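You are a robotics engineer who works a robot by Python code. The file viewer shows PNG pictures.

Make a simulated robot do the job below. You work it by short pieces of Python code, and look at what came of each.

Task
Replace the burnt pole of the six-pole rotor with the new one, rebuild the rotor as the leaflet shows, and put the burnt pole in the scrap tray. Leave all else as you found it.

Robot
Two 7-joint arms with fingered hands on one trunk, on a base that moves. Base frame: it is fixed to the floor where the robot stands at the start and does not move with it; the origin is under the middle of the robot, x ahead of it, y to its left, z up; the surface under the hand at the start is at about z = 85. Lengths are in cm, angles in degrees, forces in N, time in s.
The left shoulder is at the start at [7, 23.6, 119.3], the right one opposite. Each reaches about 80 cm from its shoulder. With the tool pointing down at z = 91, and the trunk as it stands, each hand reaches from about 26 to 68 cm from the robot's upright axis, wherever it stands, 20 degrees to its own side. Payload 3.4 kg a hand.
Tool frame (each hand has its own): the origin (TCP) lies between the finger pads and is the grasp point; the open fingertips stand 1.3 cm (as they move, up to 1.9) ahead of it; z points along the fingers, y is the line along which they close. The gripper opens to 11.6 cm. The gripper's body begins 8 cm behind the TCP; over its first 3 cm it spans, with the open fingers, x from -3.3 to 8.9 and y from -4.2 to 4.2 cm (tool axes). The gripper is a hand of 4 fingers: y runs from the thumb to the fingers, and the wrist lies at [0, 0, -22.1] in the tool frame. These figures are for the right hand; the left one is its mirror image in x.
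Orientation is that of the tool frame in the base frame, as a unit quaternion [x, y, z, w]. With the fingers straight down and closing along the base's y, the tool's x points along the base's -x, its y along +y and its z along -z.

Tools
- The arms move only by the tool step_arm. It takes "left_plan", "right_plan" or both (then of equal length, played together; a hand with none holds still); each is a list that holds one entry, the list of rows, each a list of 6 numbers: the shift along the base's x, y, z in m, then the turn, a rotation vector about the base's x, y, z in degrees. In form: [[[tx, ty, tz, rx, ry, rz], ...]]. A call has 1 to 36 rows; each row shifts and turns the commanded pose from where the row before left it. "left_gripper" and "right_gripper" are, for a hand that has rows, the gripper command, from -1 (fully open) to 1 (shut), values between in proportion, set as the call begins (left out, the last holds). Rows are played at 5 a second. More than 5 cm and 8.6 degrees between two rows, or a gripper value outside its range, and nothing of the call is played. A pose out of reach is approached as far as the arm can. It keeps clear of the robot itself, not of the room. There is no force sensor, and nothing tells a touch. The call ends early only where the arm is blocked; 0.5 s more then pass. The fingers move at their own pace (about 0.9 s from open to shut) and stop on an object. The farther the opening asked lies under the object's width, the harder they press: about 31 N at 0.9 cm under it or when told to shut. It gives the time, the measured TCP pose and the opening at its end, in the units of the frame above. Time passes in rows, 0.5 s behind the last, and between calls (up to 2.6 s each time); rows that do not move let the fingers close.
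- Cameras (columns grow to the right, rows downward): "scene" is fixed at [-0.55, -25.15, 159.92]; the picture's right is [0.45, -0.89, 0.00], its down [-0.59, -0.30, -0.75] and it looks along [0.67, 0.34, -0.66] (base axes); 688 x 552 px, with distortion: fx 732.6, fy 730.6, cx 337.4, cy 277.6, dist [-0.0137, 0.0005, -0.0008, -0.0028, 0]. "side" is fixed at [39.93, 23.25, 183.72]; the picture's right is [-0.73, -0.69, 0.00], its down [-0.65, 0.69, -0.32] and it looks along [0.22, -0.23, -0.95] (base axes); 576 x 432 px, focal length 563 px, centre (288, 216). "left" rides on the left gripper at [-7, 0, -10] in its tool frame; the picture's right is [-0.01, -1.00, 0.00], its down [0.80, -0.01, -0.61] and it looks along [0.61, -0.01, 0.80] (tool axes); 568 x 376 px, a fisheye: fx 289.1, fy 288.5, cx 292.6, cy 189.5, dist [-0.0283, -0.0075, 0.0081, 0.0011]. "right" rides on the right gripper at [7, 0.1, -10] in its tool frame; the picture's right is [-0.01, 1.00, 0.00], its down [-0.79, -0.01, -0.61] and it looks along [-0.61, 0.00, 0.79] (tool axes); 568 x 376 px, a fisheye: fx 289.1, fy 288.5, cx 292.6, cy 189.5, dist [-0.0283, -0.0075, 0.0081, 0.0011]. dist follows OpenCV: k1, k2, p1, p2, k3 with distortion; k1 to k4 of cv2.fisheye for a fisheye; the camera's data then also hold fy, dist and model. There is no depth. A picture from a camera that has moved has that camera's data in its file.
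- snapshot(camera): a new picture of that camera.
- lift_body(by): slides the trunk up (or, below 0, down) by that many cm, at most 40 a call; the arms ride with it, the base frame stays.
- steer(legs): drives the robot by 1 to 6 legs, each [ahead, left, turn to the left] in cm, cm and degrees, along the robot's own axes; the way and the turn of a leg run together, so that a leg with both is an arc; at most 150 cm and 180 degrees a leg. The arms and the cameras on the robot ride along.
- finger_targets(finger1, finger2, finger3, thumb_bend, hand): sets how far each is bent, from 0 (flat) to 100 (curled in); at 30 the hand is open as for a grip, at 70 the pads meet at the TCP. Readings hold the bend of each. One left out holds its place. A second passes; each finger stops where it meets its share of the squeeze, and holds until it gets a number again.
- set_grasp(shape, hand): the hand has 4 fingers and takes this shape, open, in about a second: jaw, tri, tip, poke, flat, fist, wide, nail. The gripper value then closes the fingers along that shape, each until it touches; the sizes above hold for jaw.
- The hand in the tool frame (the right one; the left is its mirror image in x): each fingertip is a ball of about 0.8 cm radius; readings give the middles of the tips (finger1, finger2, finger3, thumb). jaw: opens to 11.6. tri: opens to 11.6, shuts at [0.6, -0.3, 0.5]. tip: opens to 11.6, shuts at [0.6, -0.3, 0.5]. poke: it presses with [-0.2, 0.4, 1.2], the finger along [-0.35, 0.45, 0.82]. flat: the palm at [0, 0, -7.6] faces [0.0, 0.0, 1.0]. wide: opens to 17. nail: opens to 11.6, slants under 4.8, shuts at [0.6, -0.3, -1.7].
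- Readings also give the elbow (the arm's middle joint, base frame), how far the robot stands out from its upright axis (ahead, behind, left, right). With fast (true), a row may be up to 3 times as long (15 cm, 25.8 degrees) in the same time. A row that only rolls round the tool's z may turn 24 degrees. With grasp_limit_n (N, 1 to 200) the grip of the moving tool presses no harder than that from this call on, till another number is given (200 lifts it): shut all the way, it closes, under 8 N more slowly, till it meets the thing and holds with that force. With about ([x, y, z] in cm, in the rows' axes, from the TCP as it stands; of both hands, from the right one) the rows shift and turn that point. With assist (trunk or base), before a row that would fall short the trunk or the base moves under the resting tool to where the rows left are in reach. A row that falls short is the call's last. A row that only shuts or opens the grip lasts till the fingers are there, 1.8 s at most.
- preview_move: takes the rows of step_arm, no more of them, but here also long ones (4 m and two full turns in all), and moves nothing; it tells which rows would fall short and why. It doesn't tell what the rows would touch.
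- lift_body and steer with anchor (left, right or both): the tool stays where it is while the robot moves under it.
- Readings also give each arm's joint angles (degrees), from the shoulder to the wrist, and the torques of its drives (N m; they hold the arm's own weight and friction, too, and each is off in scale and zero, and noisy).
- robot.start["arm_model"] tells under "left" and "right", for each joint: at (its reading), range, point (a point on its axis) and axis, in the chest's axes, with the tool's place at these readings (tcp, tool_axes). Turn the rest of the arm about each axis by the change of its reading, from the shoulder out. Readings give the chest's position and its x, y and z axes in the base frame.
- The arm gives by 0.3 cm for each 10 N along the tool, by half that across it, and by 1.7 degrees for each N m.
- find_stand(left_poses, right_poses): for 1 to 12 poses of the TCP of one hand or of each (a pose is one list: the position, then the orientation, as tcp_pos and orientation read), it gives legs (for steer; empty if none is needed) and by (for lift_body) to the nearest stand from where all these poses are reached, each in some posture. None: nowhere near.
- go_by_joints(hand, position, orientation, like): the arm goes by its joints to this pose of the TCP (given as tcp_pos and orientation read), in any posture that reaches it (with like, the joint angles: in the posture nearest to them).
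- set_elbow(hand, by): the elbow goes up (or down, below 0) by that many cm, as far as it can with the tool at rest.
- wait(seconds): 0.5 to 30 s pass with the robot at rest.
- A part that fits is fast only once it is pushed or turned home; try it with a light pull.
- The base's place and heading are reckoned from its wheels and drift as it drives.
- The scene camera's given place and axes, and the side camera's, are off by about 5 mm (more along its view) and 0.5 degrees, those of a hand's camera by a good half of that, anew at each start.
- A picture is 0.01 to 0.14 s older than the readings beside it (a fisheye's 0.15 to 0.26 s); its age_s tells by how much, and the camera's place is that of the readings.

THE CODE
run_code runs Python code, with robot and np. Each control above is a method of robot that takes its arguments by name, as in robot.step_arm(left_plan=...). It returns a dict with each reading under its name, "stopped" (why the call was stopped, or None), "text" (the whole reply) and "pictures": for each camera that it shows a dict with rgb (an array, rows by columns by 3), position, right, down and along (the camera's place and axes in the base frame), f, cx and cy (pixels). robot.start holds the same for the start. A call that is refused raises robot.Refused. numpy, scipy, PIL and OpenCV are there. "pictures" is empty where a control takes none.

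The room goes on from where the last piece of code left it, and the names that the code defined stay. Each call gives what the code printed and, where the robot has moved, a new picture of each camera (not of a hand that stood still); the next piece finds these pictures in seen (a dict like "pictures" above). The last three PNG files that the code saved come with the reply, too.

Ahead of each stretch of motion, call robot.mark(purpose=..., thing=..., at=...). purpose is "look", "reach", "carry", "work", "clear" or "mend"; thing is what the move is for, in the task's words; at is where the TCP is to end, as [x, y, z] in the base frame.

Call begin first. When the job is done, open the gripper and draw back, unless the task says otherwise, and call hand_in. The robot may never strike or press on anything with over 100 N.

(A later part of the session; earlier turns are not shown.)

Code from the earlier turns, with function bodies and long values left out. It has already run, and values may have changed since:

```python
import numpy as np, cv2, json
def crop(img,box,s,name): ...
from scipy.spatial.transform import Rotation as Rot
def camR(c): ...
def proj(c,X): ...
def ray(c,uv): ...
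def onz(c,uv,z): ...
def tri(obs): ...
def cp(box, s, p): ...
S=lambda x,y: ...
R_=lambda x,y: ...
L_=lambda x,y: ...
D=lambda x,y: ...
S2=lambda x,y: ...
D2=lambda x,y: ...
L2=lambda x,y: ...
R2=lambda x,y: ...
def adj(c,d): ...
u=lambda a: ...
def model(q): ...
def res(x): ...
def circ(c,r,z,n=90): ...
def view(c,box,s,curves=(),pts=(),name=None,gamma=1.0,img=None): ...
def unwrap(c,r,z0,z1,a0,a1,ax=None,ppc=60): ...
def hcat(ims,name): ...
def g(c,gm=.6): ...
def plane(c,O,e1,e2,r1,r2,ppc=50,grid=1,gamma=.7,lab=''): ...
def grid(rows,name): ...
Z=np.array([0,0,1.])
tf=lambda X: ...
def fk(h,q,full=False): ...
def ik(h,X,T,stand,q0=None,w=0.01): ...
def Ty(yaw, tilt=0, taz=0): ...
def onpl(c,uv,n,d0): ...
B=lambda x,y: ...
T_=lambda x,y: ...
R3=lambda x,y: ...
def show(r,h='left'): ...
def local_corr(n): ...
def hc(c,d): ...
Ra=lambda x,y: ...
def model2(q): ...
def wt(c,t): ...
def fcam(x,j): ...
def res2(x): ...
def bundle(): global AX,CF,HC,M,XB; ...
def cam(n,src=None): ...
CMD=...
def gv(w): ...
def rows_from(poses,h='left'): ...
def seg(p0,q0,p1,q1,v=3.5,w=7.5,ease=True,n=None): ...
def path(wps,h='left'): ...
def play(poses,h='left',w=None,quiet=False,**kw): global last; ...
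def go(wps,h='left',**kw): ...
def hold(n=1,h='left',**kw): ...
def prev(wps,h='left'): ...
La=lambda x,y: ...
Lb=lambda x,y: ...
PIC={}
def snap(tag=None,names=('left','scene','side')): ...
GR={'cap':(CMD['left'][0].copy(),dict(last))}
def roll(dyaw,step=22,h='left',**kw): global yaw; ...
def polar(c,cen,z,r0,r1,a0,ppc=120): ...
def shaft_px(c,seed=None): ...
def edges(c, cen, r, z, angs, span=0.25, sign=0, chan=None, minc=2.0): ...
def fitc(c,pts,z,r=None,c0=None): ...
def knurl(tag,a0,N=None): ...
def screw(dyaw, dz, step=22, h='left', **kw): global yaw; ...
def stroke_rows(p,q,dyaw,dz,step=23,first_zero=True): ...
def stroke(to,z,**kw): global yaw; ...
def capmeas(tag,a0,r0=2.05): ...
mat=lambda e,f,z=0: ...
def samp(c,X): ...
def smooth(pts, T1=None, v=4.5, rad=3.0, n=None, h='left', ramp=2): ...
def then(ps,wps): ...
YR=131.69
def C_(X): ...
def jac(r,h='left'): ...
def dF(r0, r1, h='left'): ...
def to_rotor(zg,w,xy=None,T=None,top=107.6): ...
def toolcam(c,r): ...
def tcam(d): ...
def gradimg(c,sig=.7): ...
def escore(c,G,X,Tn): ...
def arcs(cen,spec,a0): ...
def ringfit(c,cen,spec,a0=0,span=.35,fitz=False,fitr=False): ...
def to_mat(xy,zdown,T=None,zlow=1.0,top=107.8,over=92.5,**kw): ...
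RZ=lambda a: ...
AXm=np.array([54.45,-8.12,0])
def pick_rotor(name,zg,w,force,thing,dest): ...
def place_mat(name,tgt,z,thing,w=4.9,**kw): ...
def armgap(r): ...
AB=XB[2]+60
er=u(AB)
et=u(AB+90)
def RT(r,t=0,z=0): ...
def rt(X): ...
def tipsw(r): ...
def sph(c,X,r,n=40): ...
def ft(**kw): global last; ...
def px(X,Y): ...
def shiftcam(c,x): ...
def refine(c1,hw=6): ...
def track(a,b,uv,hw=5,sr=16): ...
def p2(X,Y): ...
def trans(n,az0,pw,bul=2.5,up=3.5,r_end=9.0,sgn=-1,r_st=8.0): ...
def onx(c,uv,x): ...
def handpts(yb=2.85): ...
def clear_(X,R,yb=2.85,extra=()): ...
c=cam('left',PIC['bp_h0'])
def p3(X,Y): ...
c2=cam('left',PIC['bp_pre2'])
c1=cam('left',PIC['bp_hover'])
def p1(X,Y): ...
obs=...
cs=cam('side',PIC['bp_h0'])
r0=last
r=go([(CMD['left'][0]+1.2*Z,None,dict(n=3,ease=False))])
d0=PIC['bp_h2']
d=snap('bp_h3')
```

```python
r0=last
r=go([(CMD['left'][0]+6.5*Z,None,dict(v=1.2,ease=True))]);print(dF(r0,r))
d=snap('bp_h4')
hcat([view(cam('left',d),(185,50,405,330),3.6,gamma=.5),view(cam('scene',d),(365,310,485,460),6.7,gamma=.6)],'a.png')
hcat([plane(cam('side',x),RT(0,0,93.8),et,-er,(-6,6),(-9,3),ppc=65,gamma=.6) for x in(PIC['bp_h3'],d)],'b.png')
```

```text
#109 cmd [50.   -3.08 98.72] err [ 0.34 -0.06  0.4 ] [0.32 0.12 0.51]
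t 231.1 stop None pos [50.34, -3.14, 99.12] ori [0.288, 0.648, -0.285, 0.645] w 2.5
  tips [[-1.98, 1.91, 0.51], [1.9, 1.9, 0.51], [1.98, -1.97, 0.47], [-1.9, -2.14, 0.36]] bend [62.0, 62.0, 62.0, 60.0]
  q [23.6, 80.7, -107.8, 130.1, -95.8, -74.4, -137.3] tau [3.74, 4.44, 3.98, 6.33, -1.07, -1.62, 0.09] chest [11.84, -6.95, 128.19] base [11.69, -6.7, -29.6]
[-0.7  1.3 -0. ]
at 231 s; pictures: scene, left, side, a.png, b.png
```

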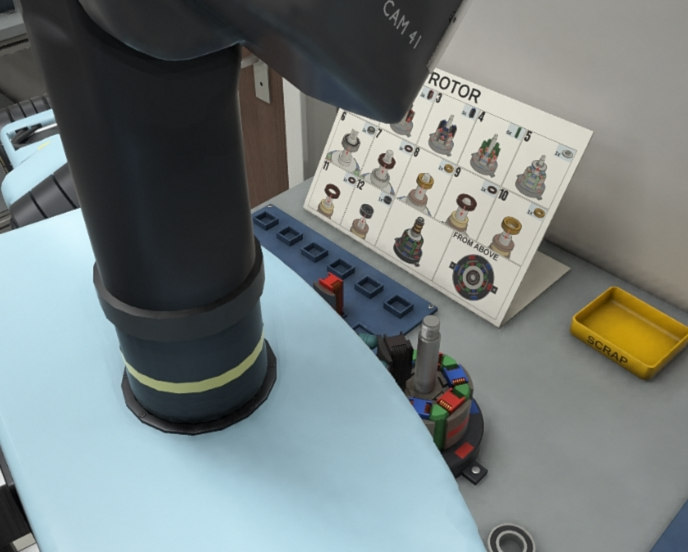

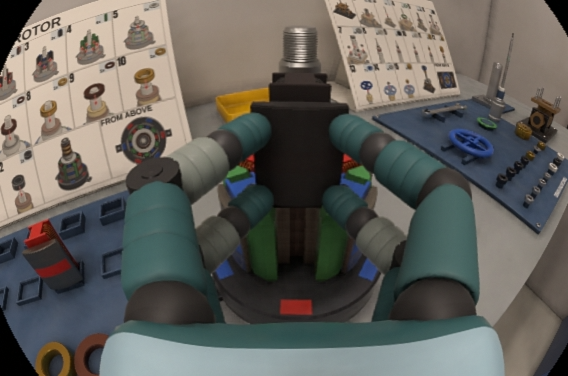

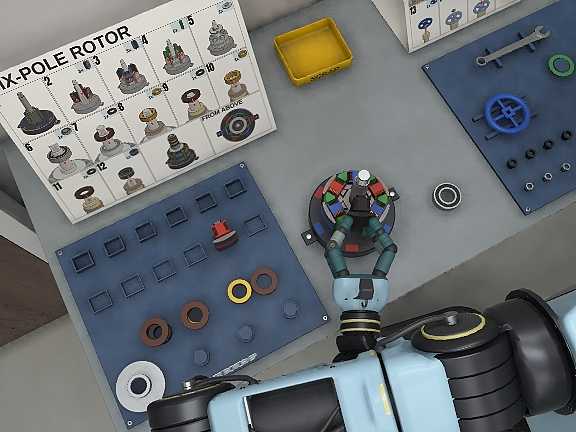

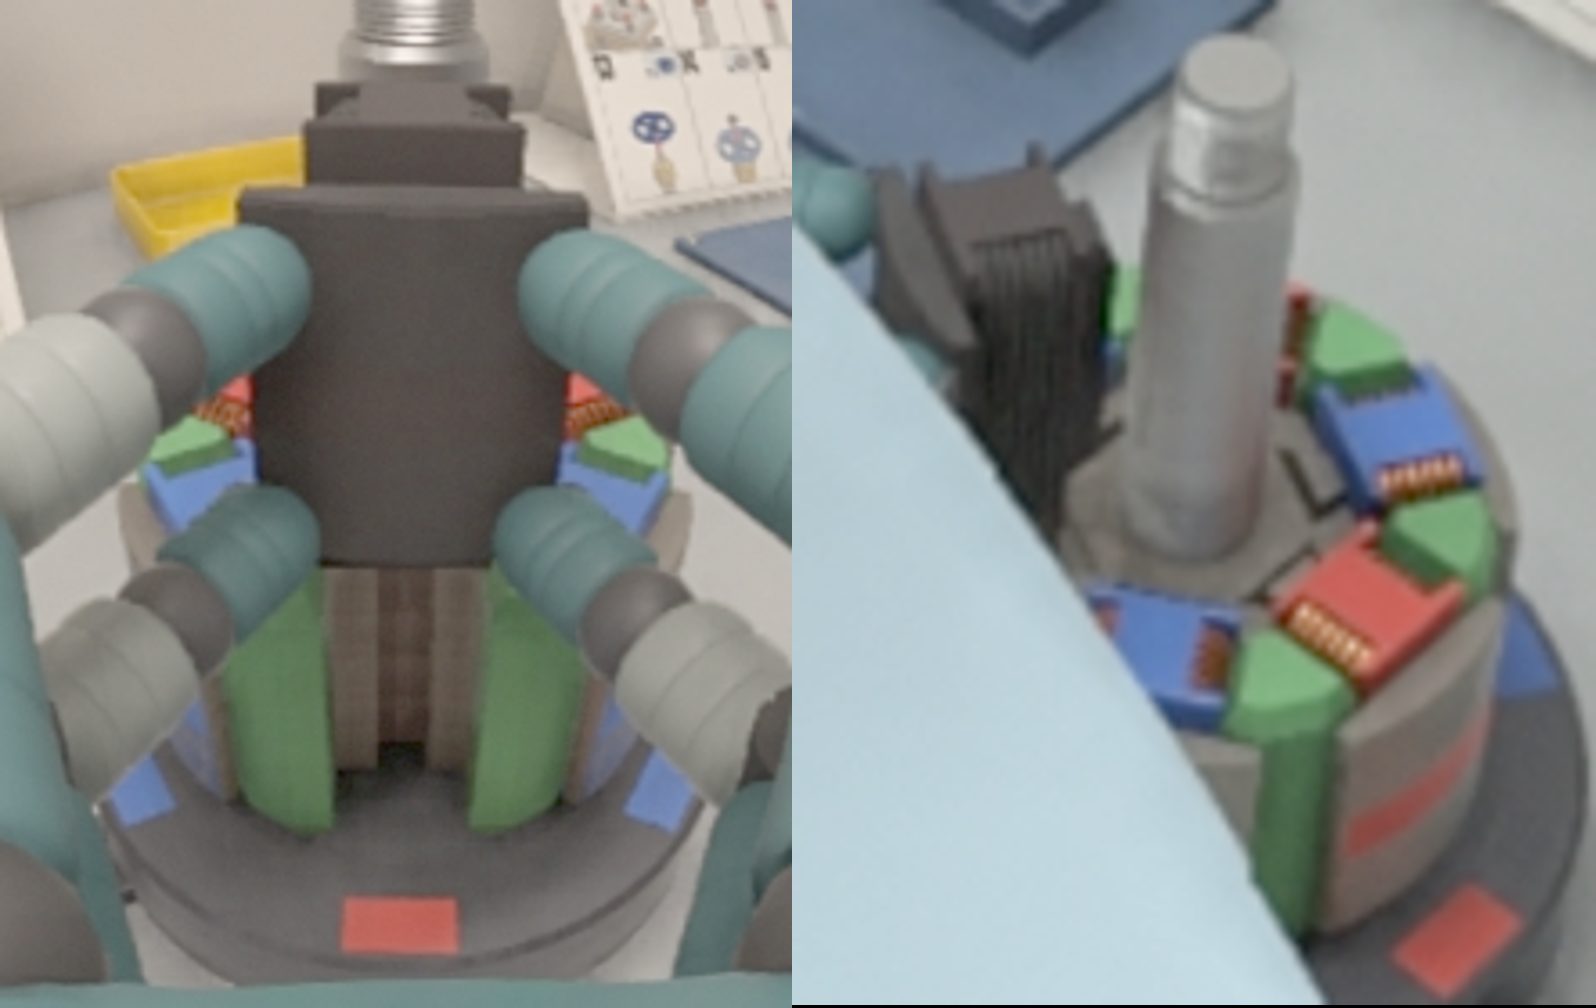

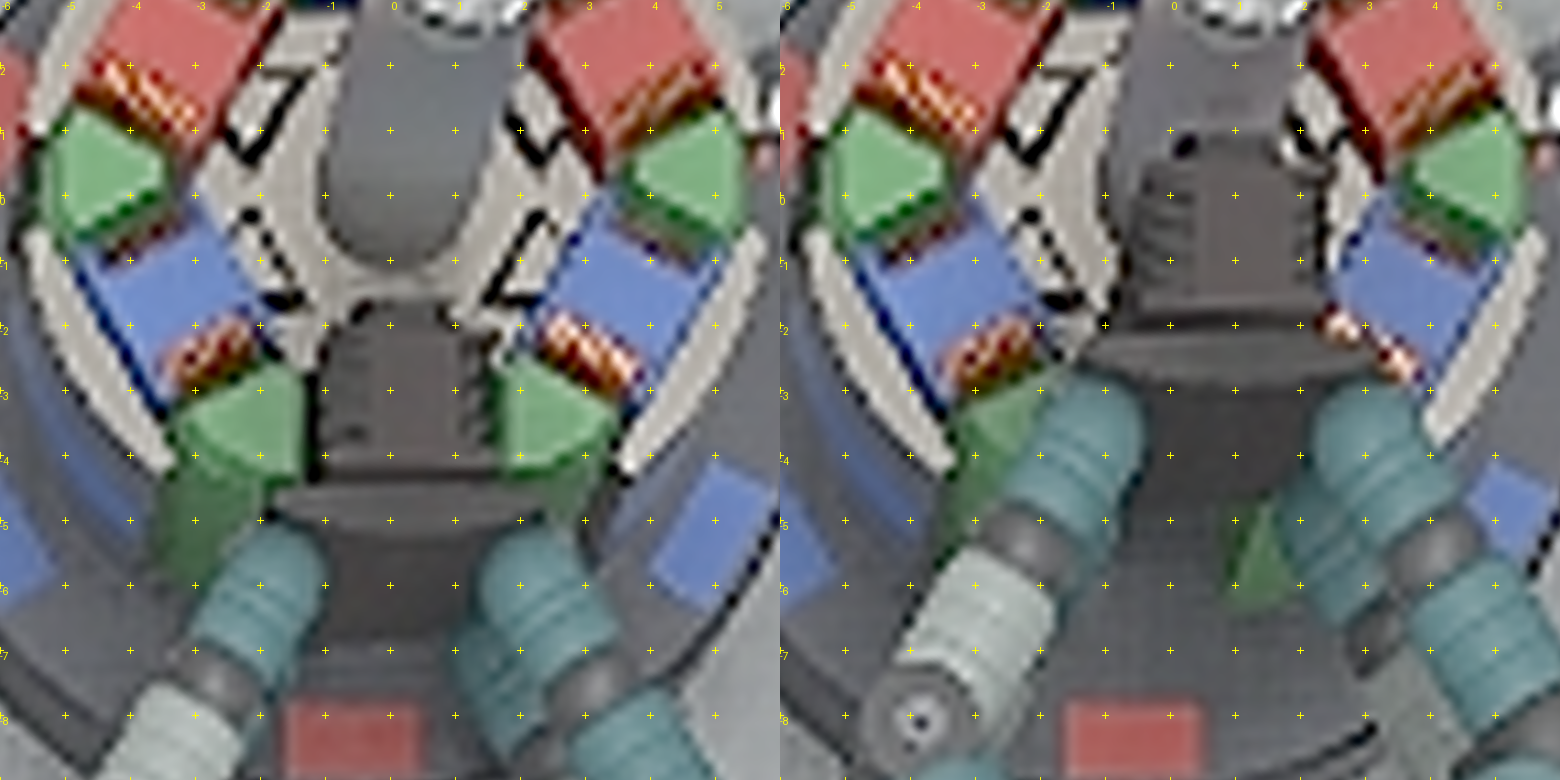

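```python
PK=np.array([67.5,-6.0,0]);YP=140
p0=CMD['left'][0].copy()
def polepts():
    return np.array([[x,y,z,0] for x in(-3.3,3.6) for (y,z) in[(-2.1,1.5),(2.1,1.5),(-1.3,4.1),(1.3,4.1),(-.7,4.75),(.7,4.75)]])
from scipy.interpolate import CubicSpline
def park(az0=75,pw=1,zend=90.3):
    SS=np.linspace(0,1,400)
    K=np.array([p0,C_(RT(9.8,-.3,99.2)),C_(AXm+13*u(108)+98.5*Z),C_(AXm+14*u(72)+97.3*Z),C_(AXm+14*u(35)+95.5*Z),C_(PK+92.6*Z),C_(PK+zend*Z)])
    sp=CubicSpline([0,.1,.28,.48,.68,.9,1],K)
    Xs=sp(SS);s2=np.clip((SS-.03)/.9,0,1)
    Qs=[Rot.from_matrix(Ty(YR-180+(180+YP-YR)*s,90*(1-s),az0+(YR-az0)*(1-s)**pw)) for s in s2]
    A=np.r_[0,np.cumsum([max(np.degrees((Qs[i+1]*Qs[i].inv()).magnitude())/8.2,np.linalg.norm(Xs[i+1]-Xs[i])/1.8) for i in range(399)])]
    n=int(np.ceil(A[-1]))+1;w=np.ones(n);w[0]=w[-1]=.5;S=np.cumsum(w)/w.sum()
    idx=[int(np.argmin(abs(A-s*A[-1]))) for s in S];idx[-1]=399
    return [(Xs[i],Qs[i]) for i in idx]
_hp=handpts
for az0,pw in[(75,1),(100,1),(131,1)]:
    ps=park(az0,pw);rows=rows_from(ps,'left')
    print(az0,len(ps),np.linalg.norm(np.array(rows)[:,3:],axis=1).max().round(2),robot.preview_move(left_plan=[rows[:36]])['text'].split('\n')[0])
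    handpts=lambda yb=2.0:np.vstack([_hp(yb),polepts()])
    cl=[clear_(X,Q.as_matrix(),2.0) for X,Q in ps];handpts=_hp
    for k in cl[0]:print('  ',k,[float(c_[k]) for c_ in cl])
```

```text
75 31 8.72 left hand would fall short: row 24, 25, 26, 27, 28, 29, 30, 31 (row 24: joint 2, 5 at its end (1 is at the shoulder); short by 1.0 cm and 6.0 degrees; another posture of the arm reaches the last pose; with assist the robot looks for a place from which the rows are in reach)
   shaft [1.8, 2.5, 3.1, 3.7, 4.3, 4.9, 5.6, 6.3, 7.1, 7.8, 7.7, 7.5, 7.3, 7.1, 6.9, 6.9, 7.2, 7.3, 7.6, 7.9, 8.4, 8.4, 7.5, 7.0, 6.9, 6.8, 6.2, 5.9, 6.0, 6.1, 6.1]
   body [0.6, 0.3, 0.1, 0.3, 1.2, 2.0, 2.7, 3.1, 3.4, 3.5, 3.4, 3.2, 3.0, 2.8, 2.7, 2.6, 2.8, 2.9, 3.1, 3.4, 3.9, 4.4, 4.3, 4.0, 4.0, 3.3, 2.6, 2.2, 1.9, 1.7, 1.7]
   base [7.7, 7.4, 7.2, 6.9, 6.7, 6.6, 6.6, 6.7, 6.9, 7.0, 7.1, 7.2, 7.2, 7.2, 7.1, 7.1, 6.9, 6.7, 6.5, 6.2, 5.9, 5.8, 5.8, 5.6, 5.0, 4.3, 3.6, 3.0, 2.5, 2.3, 2.0]
   mat [8.1, 8.5, 8.8, 9.2, 9.0, 8.9, 8.7, 8.7, 8.7, 8.8, 9.0, 9.1, 8.7, 8.1, 7.4, 6.8, 6.2, 5.7, 5.3, 4.9, 4.5, 4.3, 4.0, 3.7, 3.4, 3.2, 2.8, 2.4, 1.9, 0.8, -0.0]
   newp [16.0, 16.3, 16.6, 16.4, 16.0, 15.5, 15.0, 14.4, 13.8, 12.8, 11.7, 10.6, 9.4, 8.3, 7.3, 6.5, 5.7, 5.1, 4.8, 4.9, 5.4, 5.7, 6.0, 6.4, 7.0, 7.9, 9.0, 9.2, 9.4, 9.1, 8.6]
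100 30 8.55 left hand would fall short: row 23, 24, 25, 26, 27, 28, 29 (row 23: joint 2, 5 at its end (1 is at the shoulder); short by 0.7 cm and 4.0 degrees; another posture of the arm reaches the last pose; with assist the robot looks for a place from which the rows are in reach)
   shaft [1.8, 2.5, 3.2, 3.9, 4.6, 5.3, 6.2, 7.1, 7.5, 7.5, 7.3, 7.2, 7.1, 7.0, 7.2, 7.5, 7.7, 8.0, 8.3, 8.5, 7.8, 7.0, 6.6, 6.5, 6.4, 5.9, 5.8, 5.9, 6.1, 6.1]
   body [0.6, 0.3, 0.1, 0.5, 1.4, 2.1, 2.6, 2.9, 3.1, 3.1, 2.9, 2.8, 2.7, 2.6, 2.7, 3.0, 3.2, 3.5, 3.9, 4.1, 4.2, 3.8, 3.7, 3.6, 2.9, 2.3, 2.0, 1.8, 1.7, 1.7]
   base [7.7, 7.4, 7.1, 6.8, 6.6, 6.5, 6.5, 6.6, 6.6, 6.7, 6.7, 6.7, 6.7, 6.6, 6.5, 6.4, 6.3, 6.1, 6.0, 5.9, 5.9, 6.0, 5.9, 5.2, 4.4, 3.7, 3.1, 2.5, 2.3, 2.0]
   mat [8.1, 8.6, 8.9, 9.1, 8.9, 8.8, 8.6, 8.6, 8.6, 8.6, 8.6, 8.7, 8.6, 8.0, 7.3, 6.6, 6.0, 5.5, 5.0, 4.6, 4.3, 4.0, 3.7, 3.4, 3.1, 2.7, 2.4, 1.9, 0.8, -0.0]
   newp [16.0, 16.4, 16.7, 16.6, 16.2, 15.7, 15.0, 14.3, 13.2, 11.8, 10.4, 9.2, 8.0, 6.9, 5.9, 5.4, 4.9, 4.8, 4.9, 5.3, 6.0, 6.1, 6.4, 7.0, 8.0, 9.0, 9.3, 9.4, 9.1, 8.6]
131 29 8.16 left hand would fall short: row 10 (row 10: joint 4 at its end (1 is at the shoulder); short by 1.2 cm and 8.0 degrees; another posture of the arm reaches the last pose; with assist the robot looks for a place from which the rows are in reach)
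   shaft [1.7, 2.6, 3.3, 4.2, 5.0, 6.0, 7.0, 7.2, 7.3, 7.3, 7.3, 7.3, 7.4, 7.7, 8.1, 8.4, 8.6, 8.6, 7.8, 7.1, 6.3, 6.0, 6.1, 6.0, 5.6, 5.6, 5.9, 6.1, 6.1]
   body [0.6, 0.3, 0.0, 0.8, 1.5, 2.1, 2.5, 2.8, 2.9, 2.8, 2.8, 2.8, 3.0, 3.3, 3.7, 4.0, 4.2, 4.1, 4.1, 3.6, 3.2, 3.0, 3.0, 2.4, 2.0, 1.8, 1.7, 1.6, 1.7]
   base [7.7, 7.4, 7.1, 6.8, 6.5, 6.4, 6.3, 6.3, 6.2, 6.2, 6.2, 6.1, 6.0, 6.0, 5.9, 5.8, 5.7, 5.8, 5.8, 5.9, 6.1, 6.2, 5.6, 4.7, 4.0, 3.2, 2.6, 2.3, 2.0]
   mat [8.1, 8.6, 9.0, 9.1, 8.8, 8.6, 8.4, 8.3, 8.2, 8.2, 8.1, 8.1, 8.1, 7.8, 7.2, 6.5, 5.9, 5.4, 4.9, 4.4, 4.1, 3.7, 3.4, 3.1, 2.7, 2.3, 1.9, 0.7, -0.0]
   newp [16.0, 16.6, 16.9, 16.9, 16.4, 15.7, 15.0, 13.4, 11.9, 10.4, 8.8, 7.5, 6.1, 5.1, 4.5, 4.2, 4.3, 4.6, 5.3, 5.9, 6.7, 7.1, 7.6, 8.4, 9.2, 9.4, 9.4, 9.1, 8.6]
at 231 s; pictures: scene, side
```

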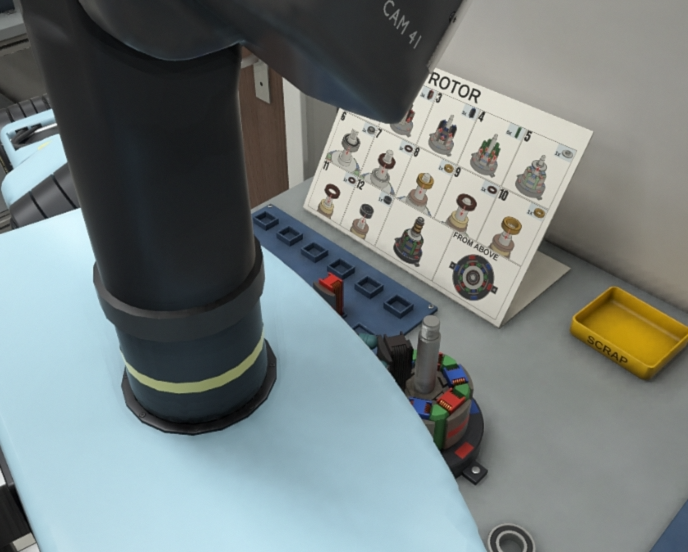

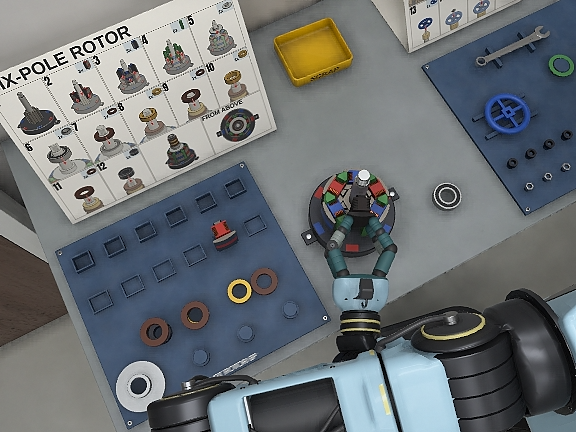

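```python
def park(az0=131,pw=1,tp=1.0,rad=14,z1=98.5,zend=90.3,d0=.1,rp=1.0,vmax=2.0):
    SS=np.linspace(0,1,800)
    K=np.array([p0,C_(RT(10.5,-.6,99.8)),C_(AXm+(rad-1)*u(104)+z1*Z),C_(AXm+rad*u(68)+(z1-1.2)*Z),C_(AXm+14.5*u(35)+95.5*Z),C_(PK+92.6*Z),C_(PK+zend*Z)])
    sp=CubicSpline([0,.1,.28,.48,.68,.9,1],K)
    Xs=sp(SS);s2=np.clip((SS-d0)/(.93-d0),0,1)
    Qs=Rot.from_matrix(np.array([Ty(YR-180+(180+YP-YR)*s**rp,90*(1-s**tp),az0+(YR-az0)*(1-s)**pw) for s in s2]))
    dA=np.degrees((Qs[1:]*Qs[:-1].inv()).magnitude())/8.1;dX=np.linalg.norm(np.diff(Xs,axis=0),axis=1)/vmax
    A=np.r_[0,np.cumsum(np.maximum(dA,dX))]
    n=int(np.ceil(A[-1]))+1;w=np.ones(n);w[0]=w[-1]=.5;S=np.cumsum(w)/w.sum()
    idx=[int(np.argmin(abs(A-s*A[-1]))) for s in S];idx[-1]=799
    return [(Xs[i],Qs[i]) for i in idx]
PK=np.array([68.3,-6.0,0])
res={}
for az0 in(115,131,145):
  for tp in(1,1.4):
    for z1 in(98.5,97):
        ps=park(az0,1,tp,14,z1,d0=.08);rows=rows_from(ps,'left')
        t=robot.preview_move(left_plan=[rows[:36]])['text'].split('\n')[0];res[az0,tp,z1]=t
        print(az0,tp,z1,len(ps),np.linalg.norm(np.array(rows)[:,3:],axis=1).max().round(2),t[:170])
```

```text
115 1 98.5 30 8.33 left hand would fall short: row 30 (row 30: joint 1, 2 at its end (1 is at the shoulder); short by 1.0 cm and 0.0 degrees; another posture of the arm reaches the last pos
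115 1 97 30 8.37 left hand would fall short: row 30 (row 30: joint 1, 2 at its end (1 is at the shoulder); short by 1.0 cm and 0.0 degrees; another posture of the arm reaches the last pos
115 1.4 98.5 31 8.2 left hand would fall short: row 31 (row 31: joint 1, 2 at its end (1 is at the shoulder); short by 1.1 cm and 0.0 degrees; another posture of the arm reaches the last pos
115 1.4 97 31 8.21 left hand would fall short: row 31 (row 31: joint 1, 2 at its end (1 is at the shoulder); short by 1.1 cm and 0.0 degrees; another posture of the arm reaches the last pos
131 1 98.5 30 8.01 left hand would fall short: row 30 (row 30: joint 1, 2 at its end (1 is at the shoulder); short by 1.0 cm and 0.0 degrees; another posture of the arm reaches the last pos
131 1 97 30 8.01 left hand would fall short: row 30 (row 30: joint 1, 2 at its end (1 is at the shoulder); short by 1.0 cm and 0.0 degrees; another posture of the arm reaches the last pos
131 1.4 98.5 30 8.19 left hand would fall short: row 30 (row 30: joint 1, 2 at its end (1 is at the shoulder); short by 1.0 cm and 0.0 degrees; another posture of the arm reaches the last pos
131 1.4 97 30 8.22 every row is in reach
145 1 98.5 29 8.28 every row is in reach
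145 1 97 29 8.29 every row is in reach
145 1.4 98.5 29 8.23 every row is in reach
145 1.4 97 29 8.27 every row is in reach
at 231 s; pictures: scene, side
```

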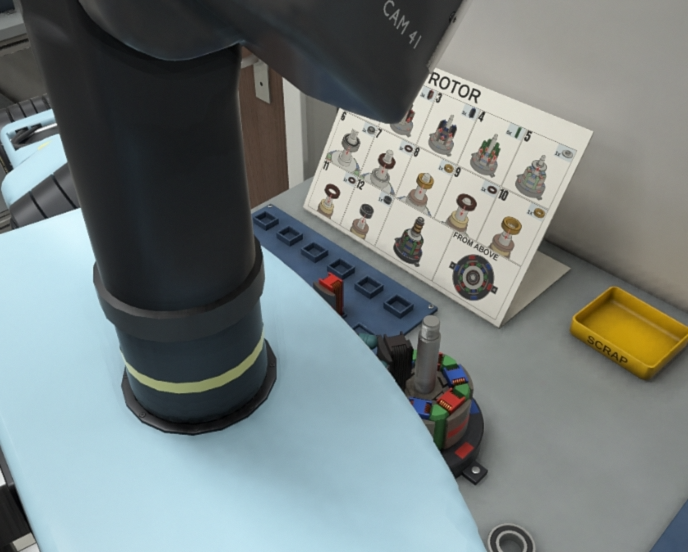

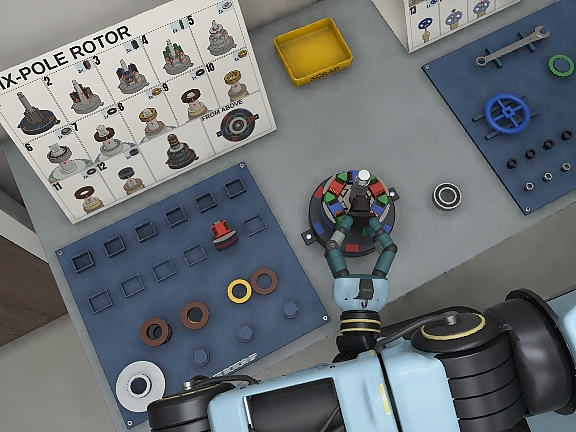

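```python
def probe(ps):
    rows=rows_from(ps,'left');o=[]
    for ex in([[0,0,0,0,0,-100]]*2,[[0,0,0,0,0,90]],[[0,0,.1,0,0,0],[-.01,.17,0,0,0,20],[0,0,-.09,0,0,0]],[[0,0,.08,0,0,0],[-.13,.08,0,0,0,-8],[-.045,-.06,0,0,0,0]]):
        t=robot.preview_move(left_plan=[(rows+ex)[:36]])['text'].split('\n')[0];o.append('ok' if t.startswith('every') else t[28:110])
    return o
for az0,tp,z1 in[(131,1.4,97),(145,1,98.5),(145,1,97),(145,1.4,97),(160,1,97),(175,1,97)]:
    ps=park(az0,1,tp,14,z1,d0=.08);print(az0,tp,z1,len(ps),probe(ps))
```

```text
131 1.4 97 30 ['row 32 (row 32: joint 7 at its end (1 is at the shoulder); short by 0.0 cm and 90.', 'ok', 'ok', 'ok']
145 1 98.5 29 ['row 31 (row 31: joint 7 at its end (1 is at the shoulder); short by 0.0 cm and 90.', 'ok', 'ok', 'ok']
145 1 97 29 ['row 31 (row 31: joint 7 at its end (1 is at the shoulder); short by 0.0 cm and 90.', 'ok', 'ok', 'ok']
145 1.4 97 29 ['row 31 (row 31: joint 7 at its end (1 is at the shoulder); short by 0.0 cm and 90.', 'ok', 'ok', 'ok']
160 1 97 29 ['row 31 (row 31: joint 7 at its end (1 is at the shoulder); short by 0.0 cm and 90.', 'ok', 'ok', 'ok']
175 1 97 28 ['row 11, 12, 30 (row 11: joint 4 at its end (1 is at the shoulder); short by 0.7 cm', 'row 11, 12 (row 11: joint 4 at its end (1 is at the shoulder); short by 0.7 cm and', 'row 11, 12 (row 11: joint 4 at its end (1 is at the shoulder); short by 0.7 cm and', 'row 11, 12 (row 11: joint 4 at its end (1 is at the shoulder); short by 0.7 cm and']
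at 231 s; pictures: scene, side
```

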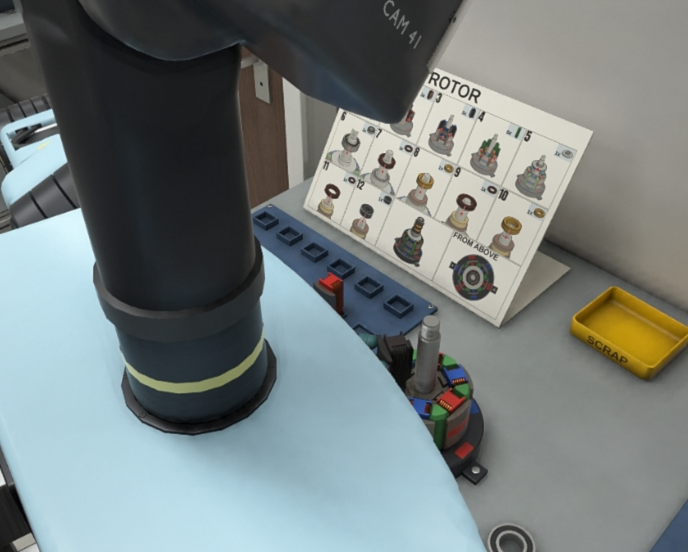

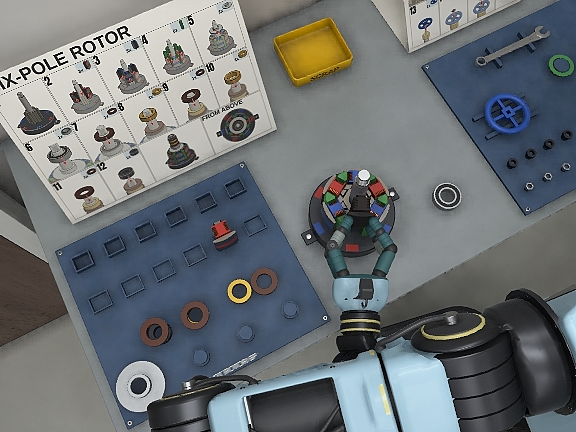

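```python
ps=park(150,1,1,14,97.5,zend=90.2,d0=.085)
ps=ps+[(C_(PK+89.8*Z),ps[-1][1]),(C_(PK+89.5*Z),ps[-1][1])]
handpts=lambda yb=2.0:np.vstack([_hp(yb),polepts()])
cl=[clear_(X,Q.as_matrix(),2.0) for X,Q in ps];handpts=_hp
for k in cl[0]:print('  ',k,[float(c_[k]) for c_ in cl])
rows=rows_from(ps,'left');t=robot.preview_move(left_plan=[rows])['text'];print(t,np.linalg.norm(np.array(rows)[:,3:],axis=1).max())
assert t.startswith('every') and min(c_['body'] for c_ in cl)>.4
robot.mark(purpose='carry',thing='burnt pole',at=list((PK+89.5*Z).round(1)))
r=play(ps);print(r['left_elbow'])
d=snap('bp_down')
hcat([view(cam('left',d),(170,50,420,330),3.2,gamma=.5),view(cam('scene',d),(400,250,560,420),5,gamma=.6)],'a.png')
plane(cam('side',d),RT(0,0,94.5),et,-er,(-7,7),(-8,5),ppc=65,gamma=.6).save('b.png')
```

```text
shaft [1.8, 3.7, 4.6, 5.3, 6.0, 6.8, 7.1, 7.2, 7.3, 7.3, 7.4, 7.6, 7.9, 8.4, 9.0, 9.0, 8.5, 7.9, 7.2, 7.0, 6.5, 6.2, 6.4, 6.4, 6.2, 6.2, 6.6, 6.9, 6.9, 6.9, 6.9]
   body [0.9, 1.3, 1.1, 1.4, 2.0, 2.4, 2.6, 2.8, 2.8, 2.9, 2.9, 3.1, 3.5, 4.0, 4.7, 4.9, 4.8, 4.8, 4.1, 3.5, 3.1, 3.0, 3.1, 2.6, 2.3, 2.2, 2.4, 2.5, 2.5, 2.5, 2.5]
   base [8.0, 8.4, 7.9, 7.3, 6.6, 6.0, 5.5, 5.1, 4.8, 4.6, 4.6, 4.6, 4.7, 4.8, 5.0, 5.2, 5.4, 5.7, 5.9, 6.2, 6.5, 6.7, 6.4, 5.7, 4.8, 4.1, 3.4, 3.0, 2.6, 2.5, 2.5]
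   mat [8.4, 8.8, 9.1, 9.2, 8.8, 8.2, 7.5, 7.0, 6.7, 6.5, 6.4, 6.4, 6.4, 6.5, 6.6, 6.3, 5.8, 5.4, 5.0, 4.6, 4.3, 3.9, 3.5, 3.2, 2.8, 2.4, 1.9, 0.8, -0.1, -0.5, -0.8]
   newp [16.1, 16.7, 16.8, 16.7, 16.1, 14.9, 13.6, 11.8, 10.0, 8.4, 6.8, 5.5, 4.5, 3.8, 3.4, 3.4, 3.6, 4.0, 4.8, 5.8, 6.7, 7.4, 7.9, 8.5, 9.3, 9.6, 9.6, 9.3, 8.7, 8.7, 8.6]
every row is in reach
left fingertips at the last pose, as now bent (base frame): [[65.7, -6.4, 89.0], [68.6, -8.8, 89.0], [71.1, -5.9, 89.0], [68.3, -3.3, 89.1]] 8.215223214312761
#110 cmd [68.35 -6.13 89.07] err [ 0.02 -0.13  0.4 ] [-0.32  0.12 -0.24]
t 237.7 stop None pos [68.37, -6.26, 89.47] ori [0.939, -0.344, 0.0, 0.003] w 1.57
  tips [[-1.88, 1.61, 0.52], [2.02, 1.66, 0.46], [1.89, -1.55, 0.32], [-1.88, -1.55, 0.57]] bend [64.0, 65.0, 65.0, 65.0]
  q [40.2, 47.4, -50.1, 89.6, 59.1, -88.6, -69.7] tau [13.17, 2.63, 6.88, 4.22, 0.31, 0.08, 0.12] chest [12.06, -6.96, 128.0] base [11.69, -6.7, -29.6]
[51.14, 19.07, 113.75]
at 238 s; pictures: scene, left, side, a.png, b.png
```

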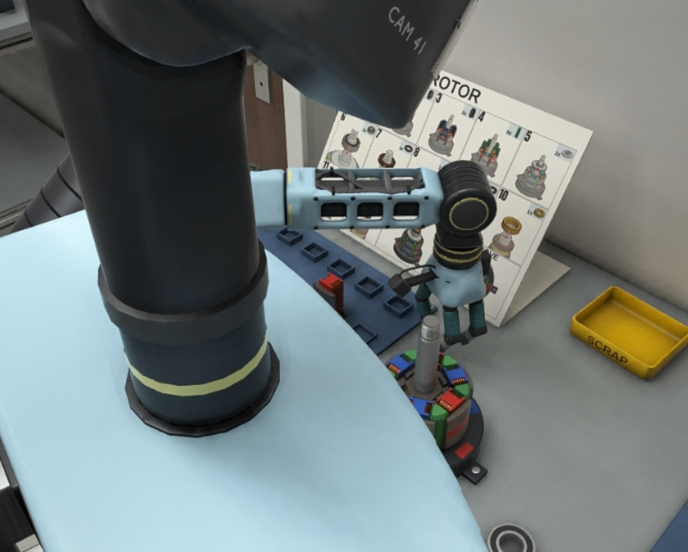

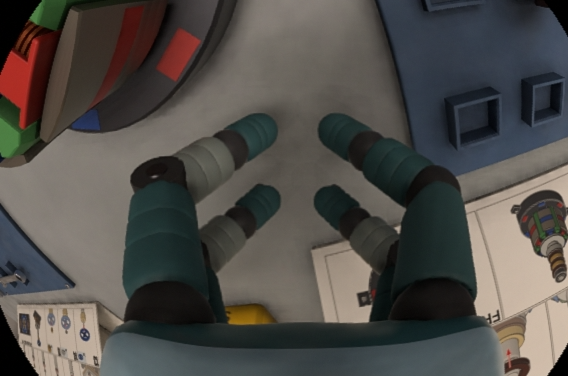

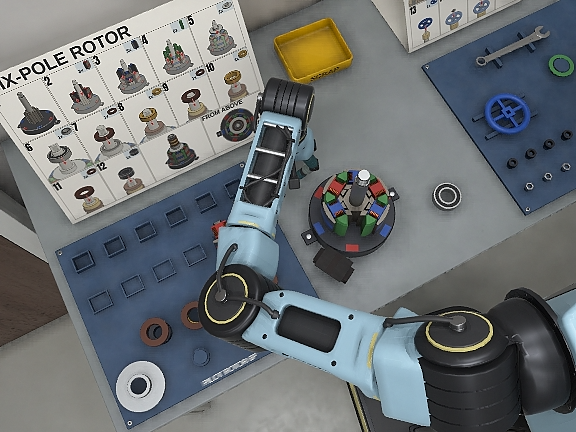

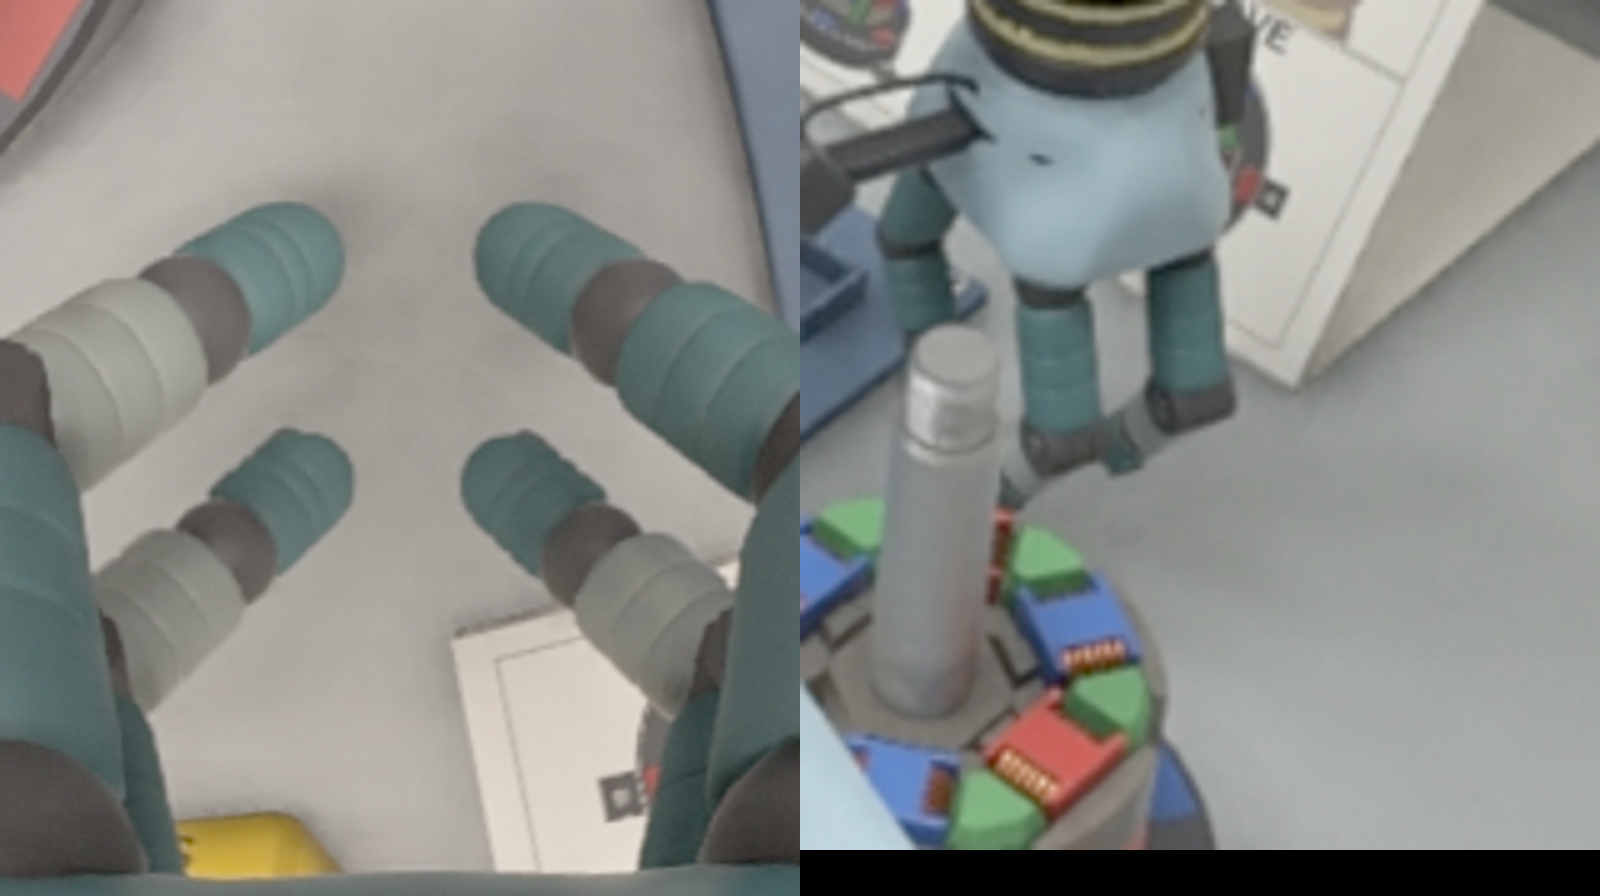

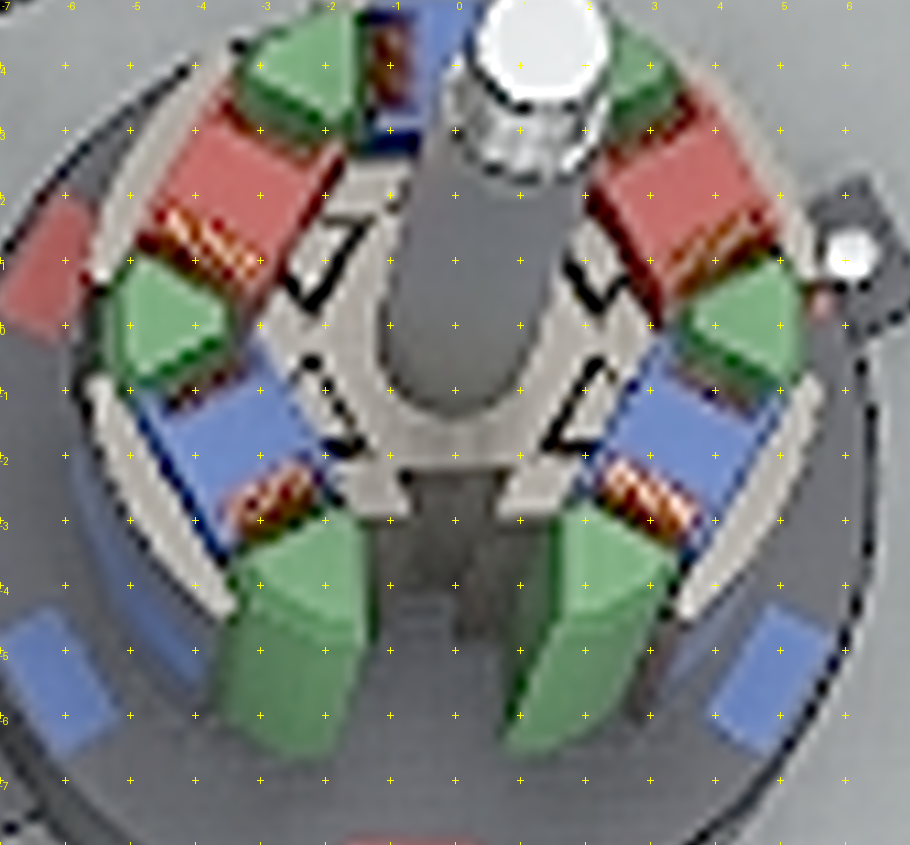

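```python
cs=cam('side',PIC['bp_down']);c0_=cam('side',PIC['now0'])
hcat([view(x,(285,165,405,305),6.5,gamma=.55) for x in(c0_,cs)],'a.png')
print(onz(cs,(333,263),87.5))
plane(cs,np.array([0,0,87.5]),[1,0,0],[0,1,0],(42,58),(-6,10),ppc=55,gamma=.45).save('b.png')
# new pole in earlier hand pictures
hcat([view(cam('left',PIC['bp_h4']),(10,200,100,310),7,gamma=.6),view(cam('left',PIC['bp_hover']),(490,100,568,200),7.7,gamma=.6)],'c.png')
```

```text
[50.44201095  1.15726449 87.5       ]
at 238 s; pictures: a.png, b.png, c.png
```

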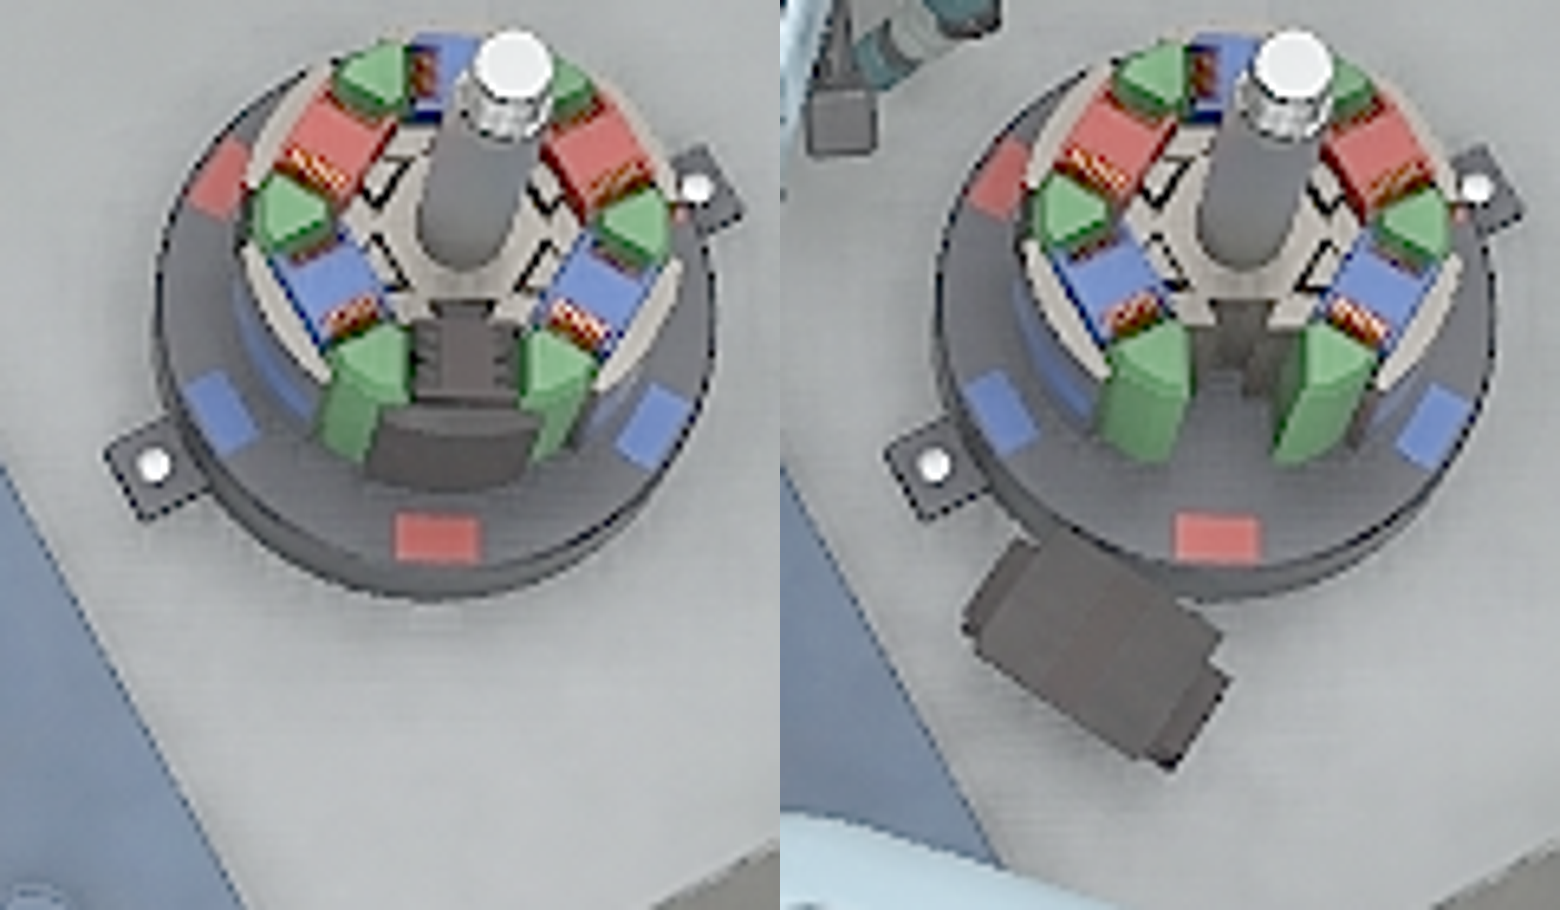

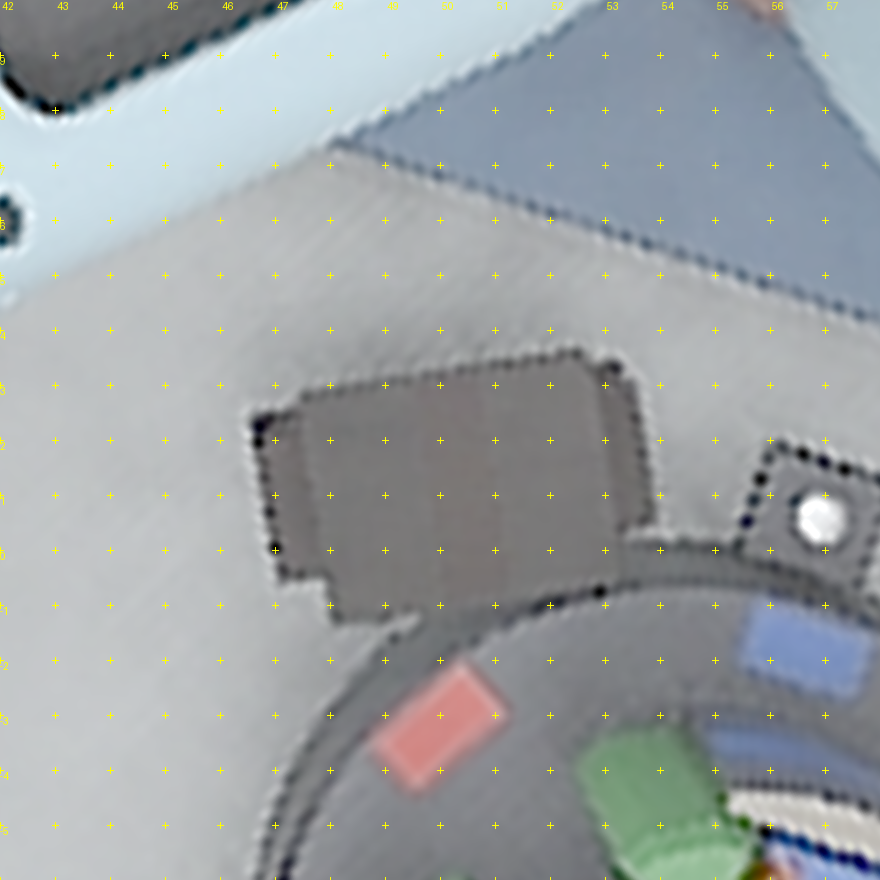

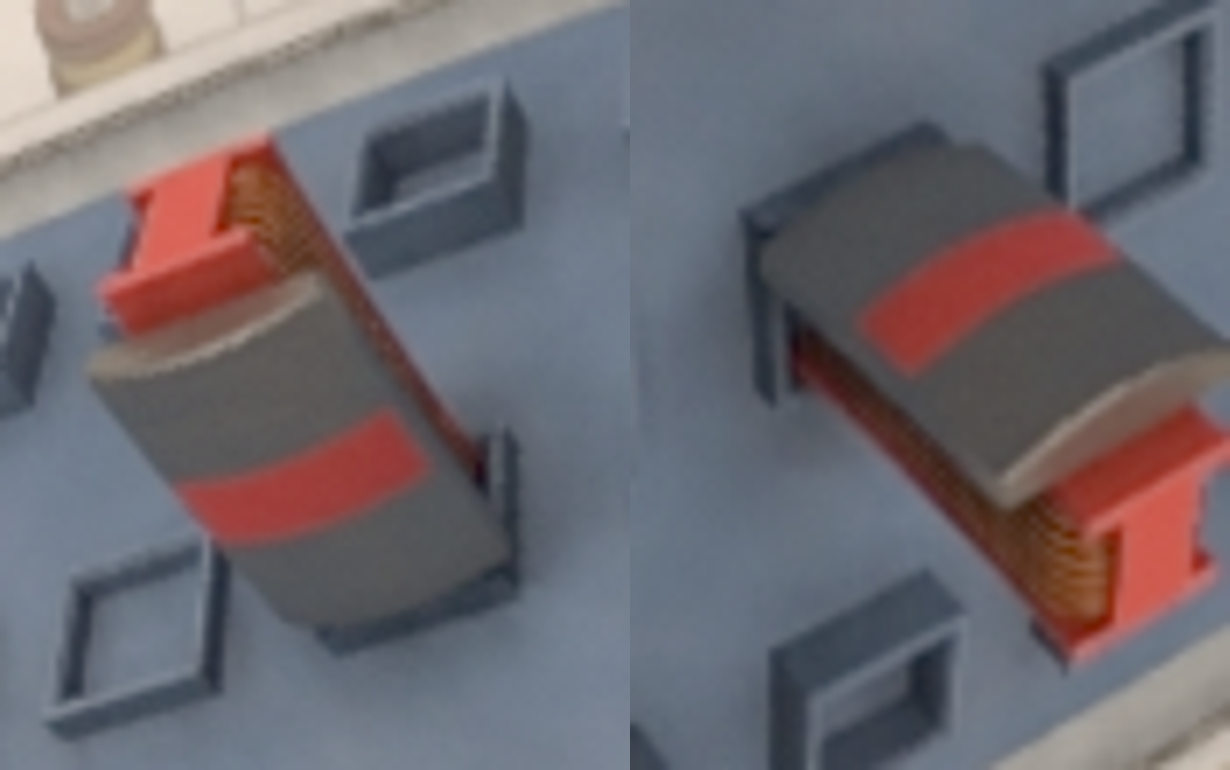

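```python
PM=dict(ri=2.55,ro=4.75,tb=1.33,H=7.0,z0=.82,z1=6.18,rc=4.85,tc=2.05,rt=5.3,tt=2.1,R=5.72,rd=1.97,td=.68,tn=.45)
def polewire(O,az,R_=None,m=PM,piv=None):
    e1=u(az);e2=u(az+90);B=np.array([e1,e2,Z])
    def W(p):
        X=O+np.array(p,float)@B
        return X if R_ is None else piv+(X-piv)@R_.T
    ri,ro,tb,H=m['ri'],m['ro'],m['tb'],m['H'];C=[]
    for z in(0,H):C.append(W([[ri,-tb,z],[ro,-tb,z],[ro,tb,z],[ri,tb,z],[ri,-tb,z]]))
    a=np.arcsin(m['tt']/m['R']);arc=[[m['R']*np.cos(x),m['R']*np.sin(x)] for x in np.linspace(-a,a,9)]
    sh=[[m['rc'],-m['tc']]]+arc+[[m['rc'],m['tc']],[m['rc'],-m['tc']]]
    for z in(m['z0'],m['z1']):C.append(W([p+[z] for p in sh]))
    for p in(arc[0],arc[-1]):C.append(W([p+[m['z0']],p+[m['z1']]]))
    C.append(W([[ri,-m['tn'],m['z1']],[m['rd'],-m['td'],m['z1']],[m['rd'],m['td'],m['z1']],[ri,m['tn'],m['z1']]]))
    return C
AN=161.6;NC=np.array([67.7,10.9,85.61]);NO=NC-3.65*u(AN)
w_=polewire(NO,AN)
hcat([view(cam('side',PIC['now0']),(203,210,248,260),14,gamma=.6,curves=w_),view(cam('scene',PIC['bp_down']),(305,262,355,322),11.6,gamma=.6,curves=w_)],'a.png')
hcat([view(cam('left',PIC['bp_h4']),(10,205,100,305),8,gamma=.6,curves=w_),view(cam('left',PIC['bp_hover']),(490,105,568,195),8.8,gamma=.6,curves=w_)],'b.png')
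w0=polewire(RT(0,0,87.85),AB)
hcat([view(cam('left',PIC['bp_hover']),(240,110,355,235),5,gamma=.5,curves=w0),view(cam('left',PIC['bp_h0']),(235,55,355,215),3.9,gamma=.5,curves=w0),view(cam('left',PIC['bp_pre2']),(235,175,365,325),4.1,gamma=.5,curves=w0)],'c.png')
```

```text
at 238 s; pictures: a.png, b.png, c.png
```

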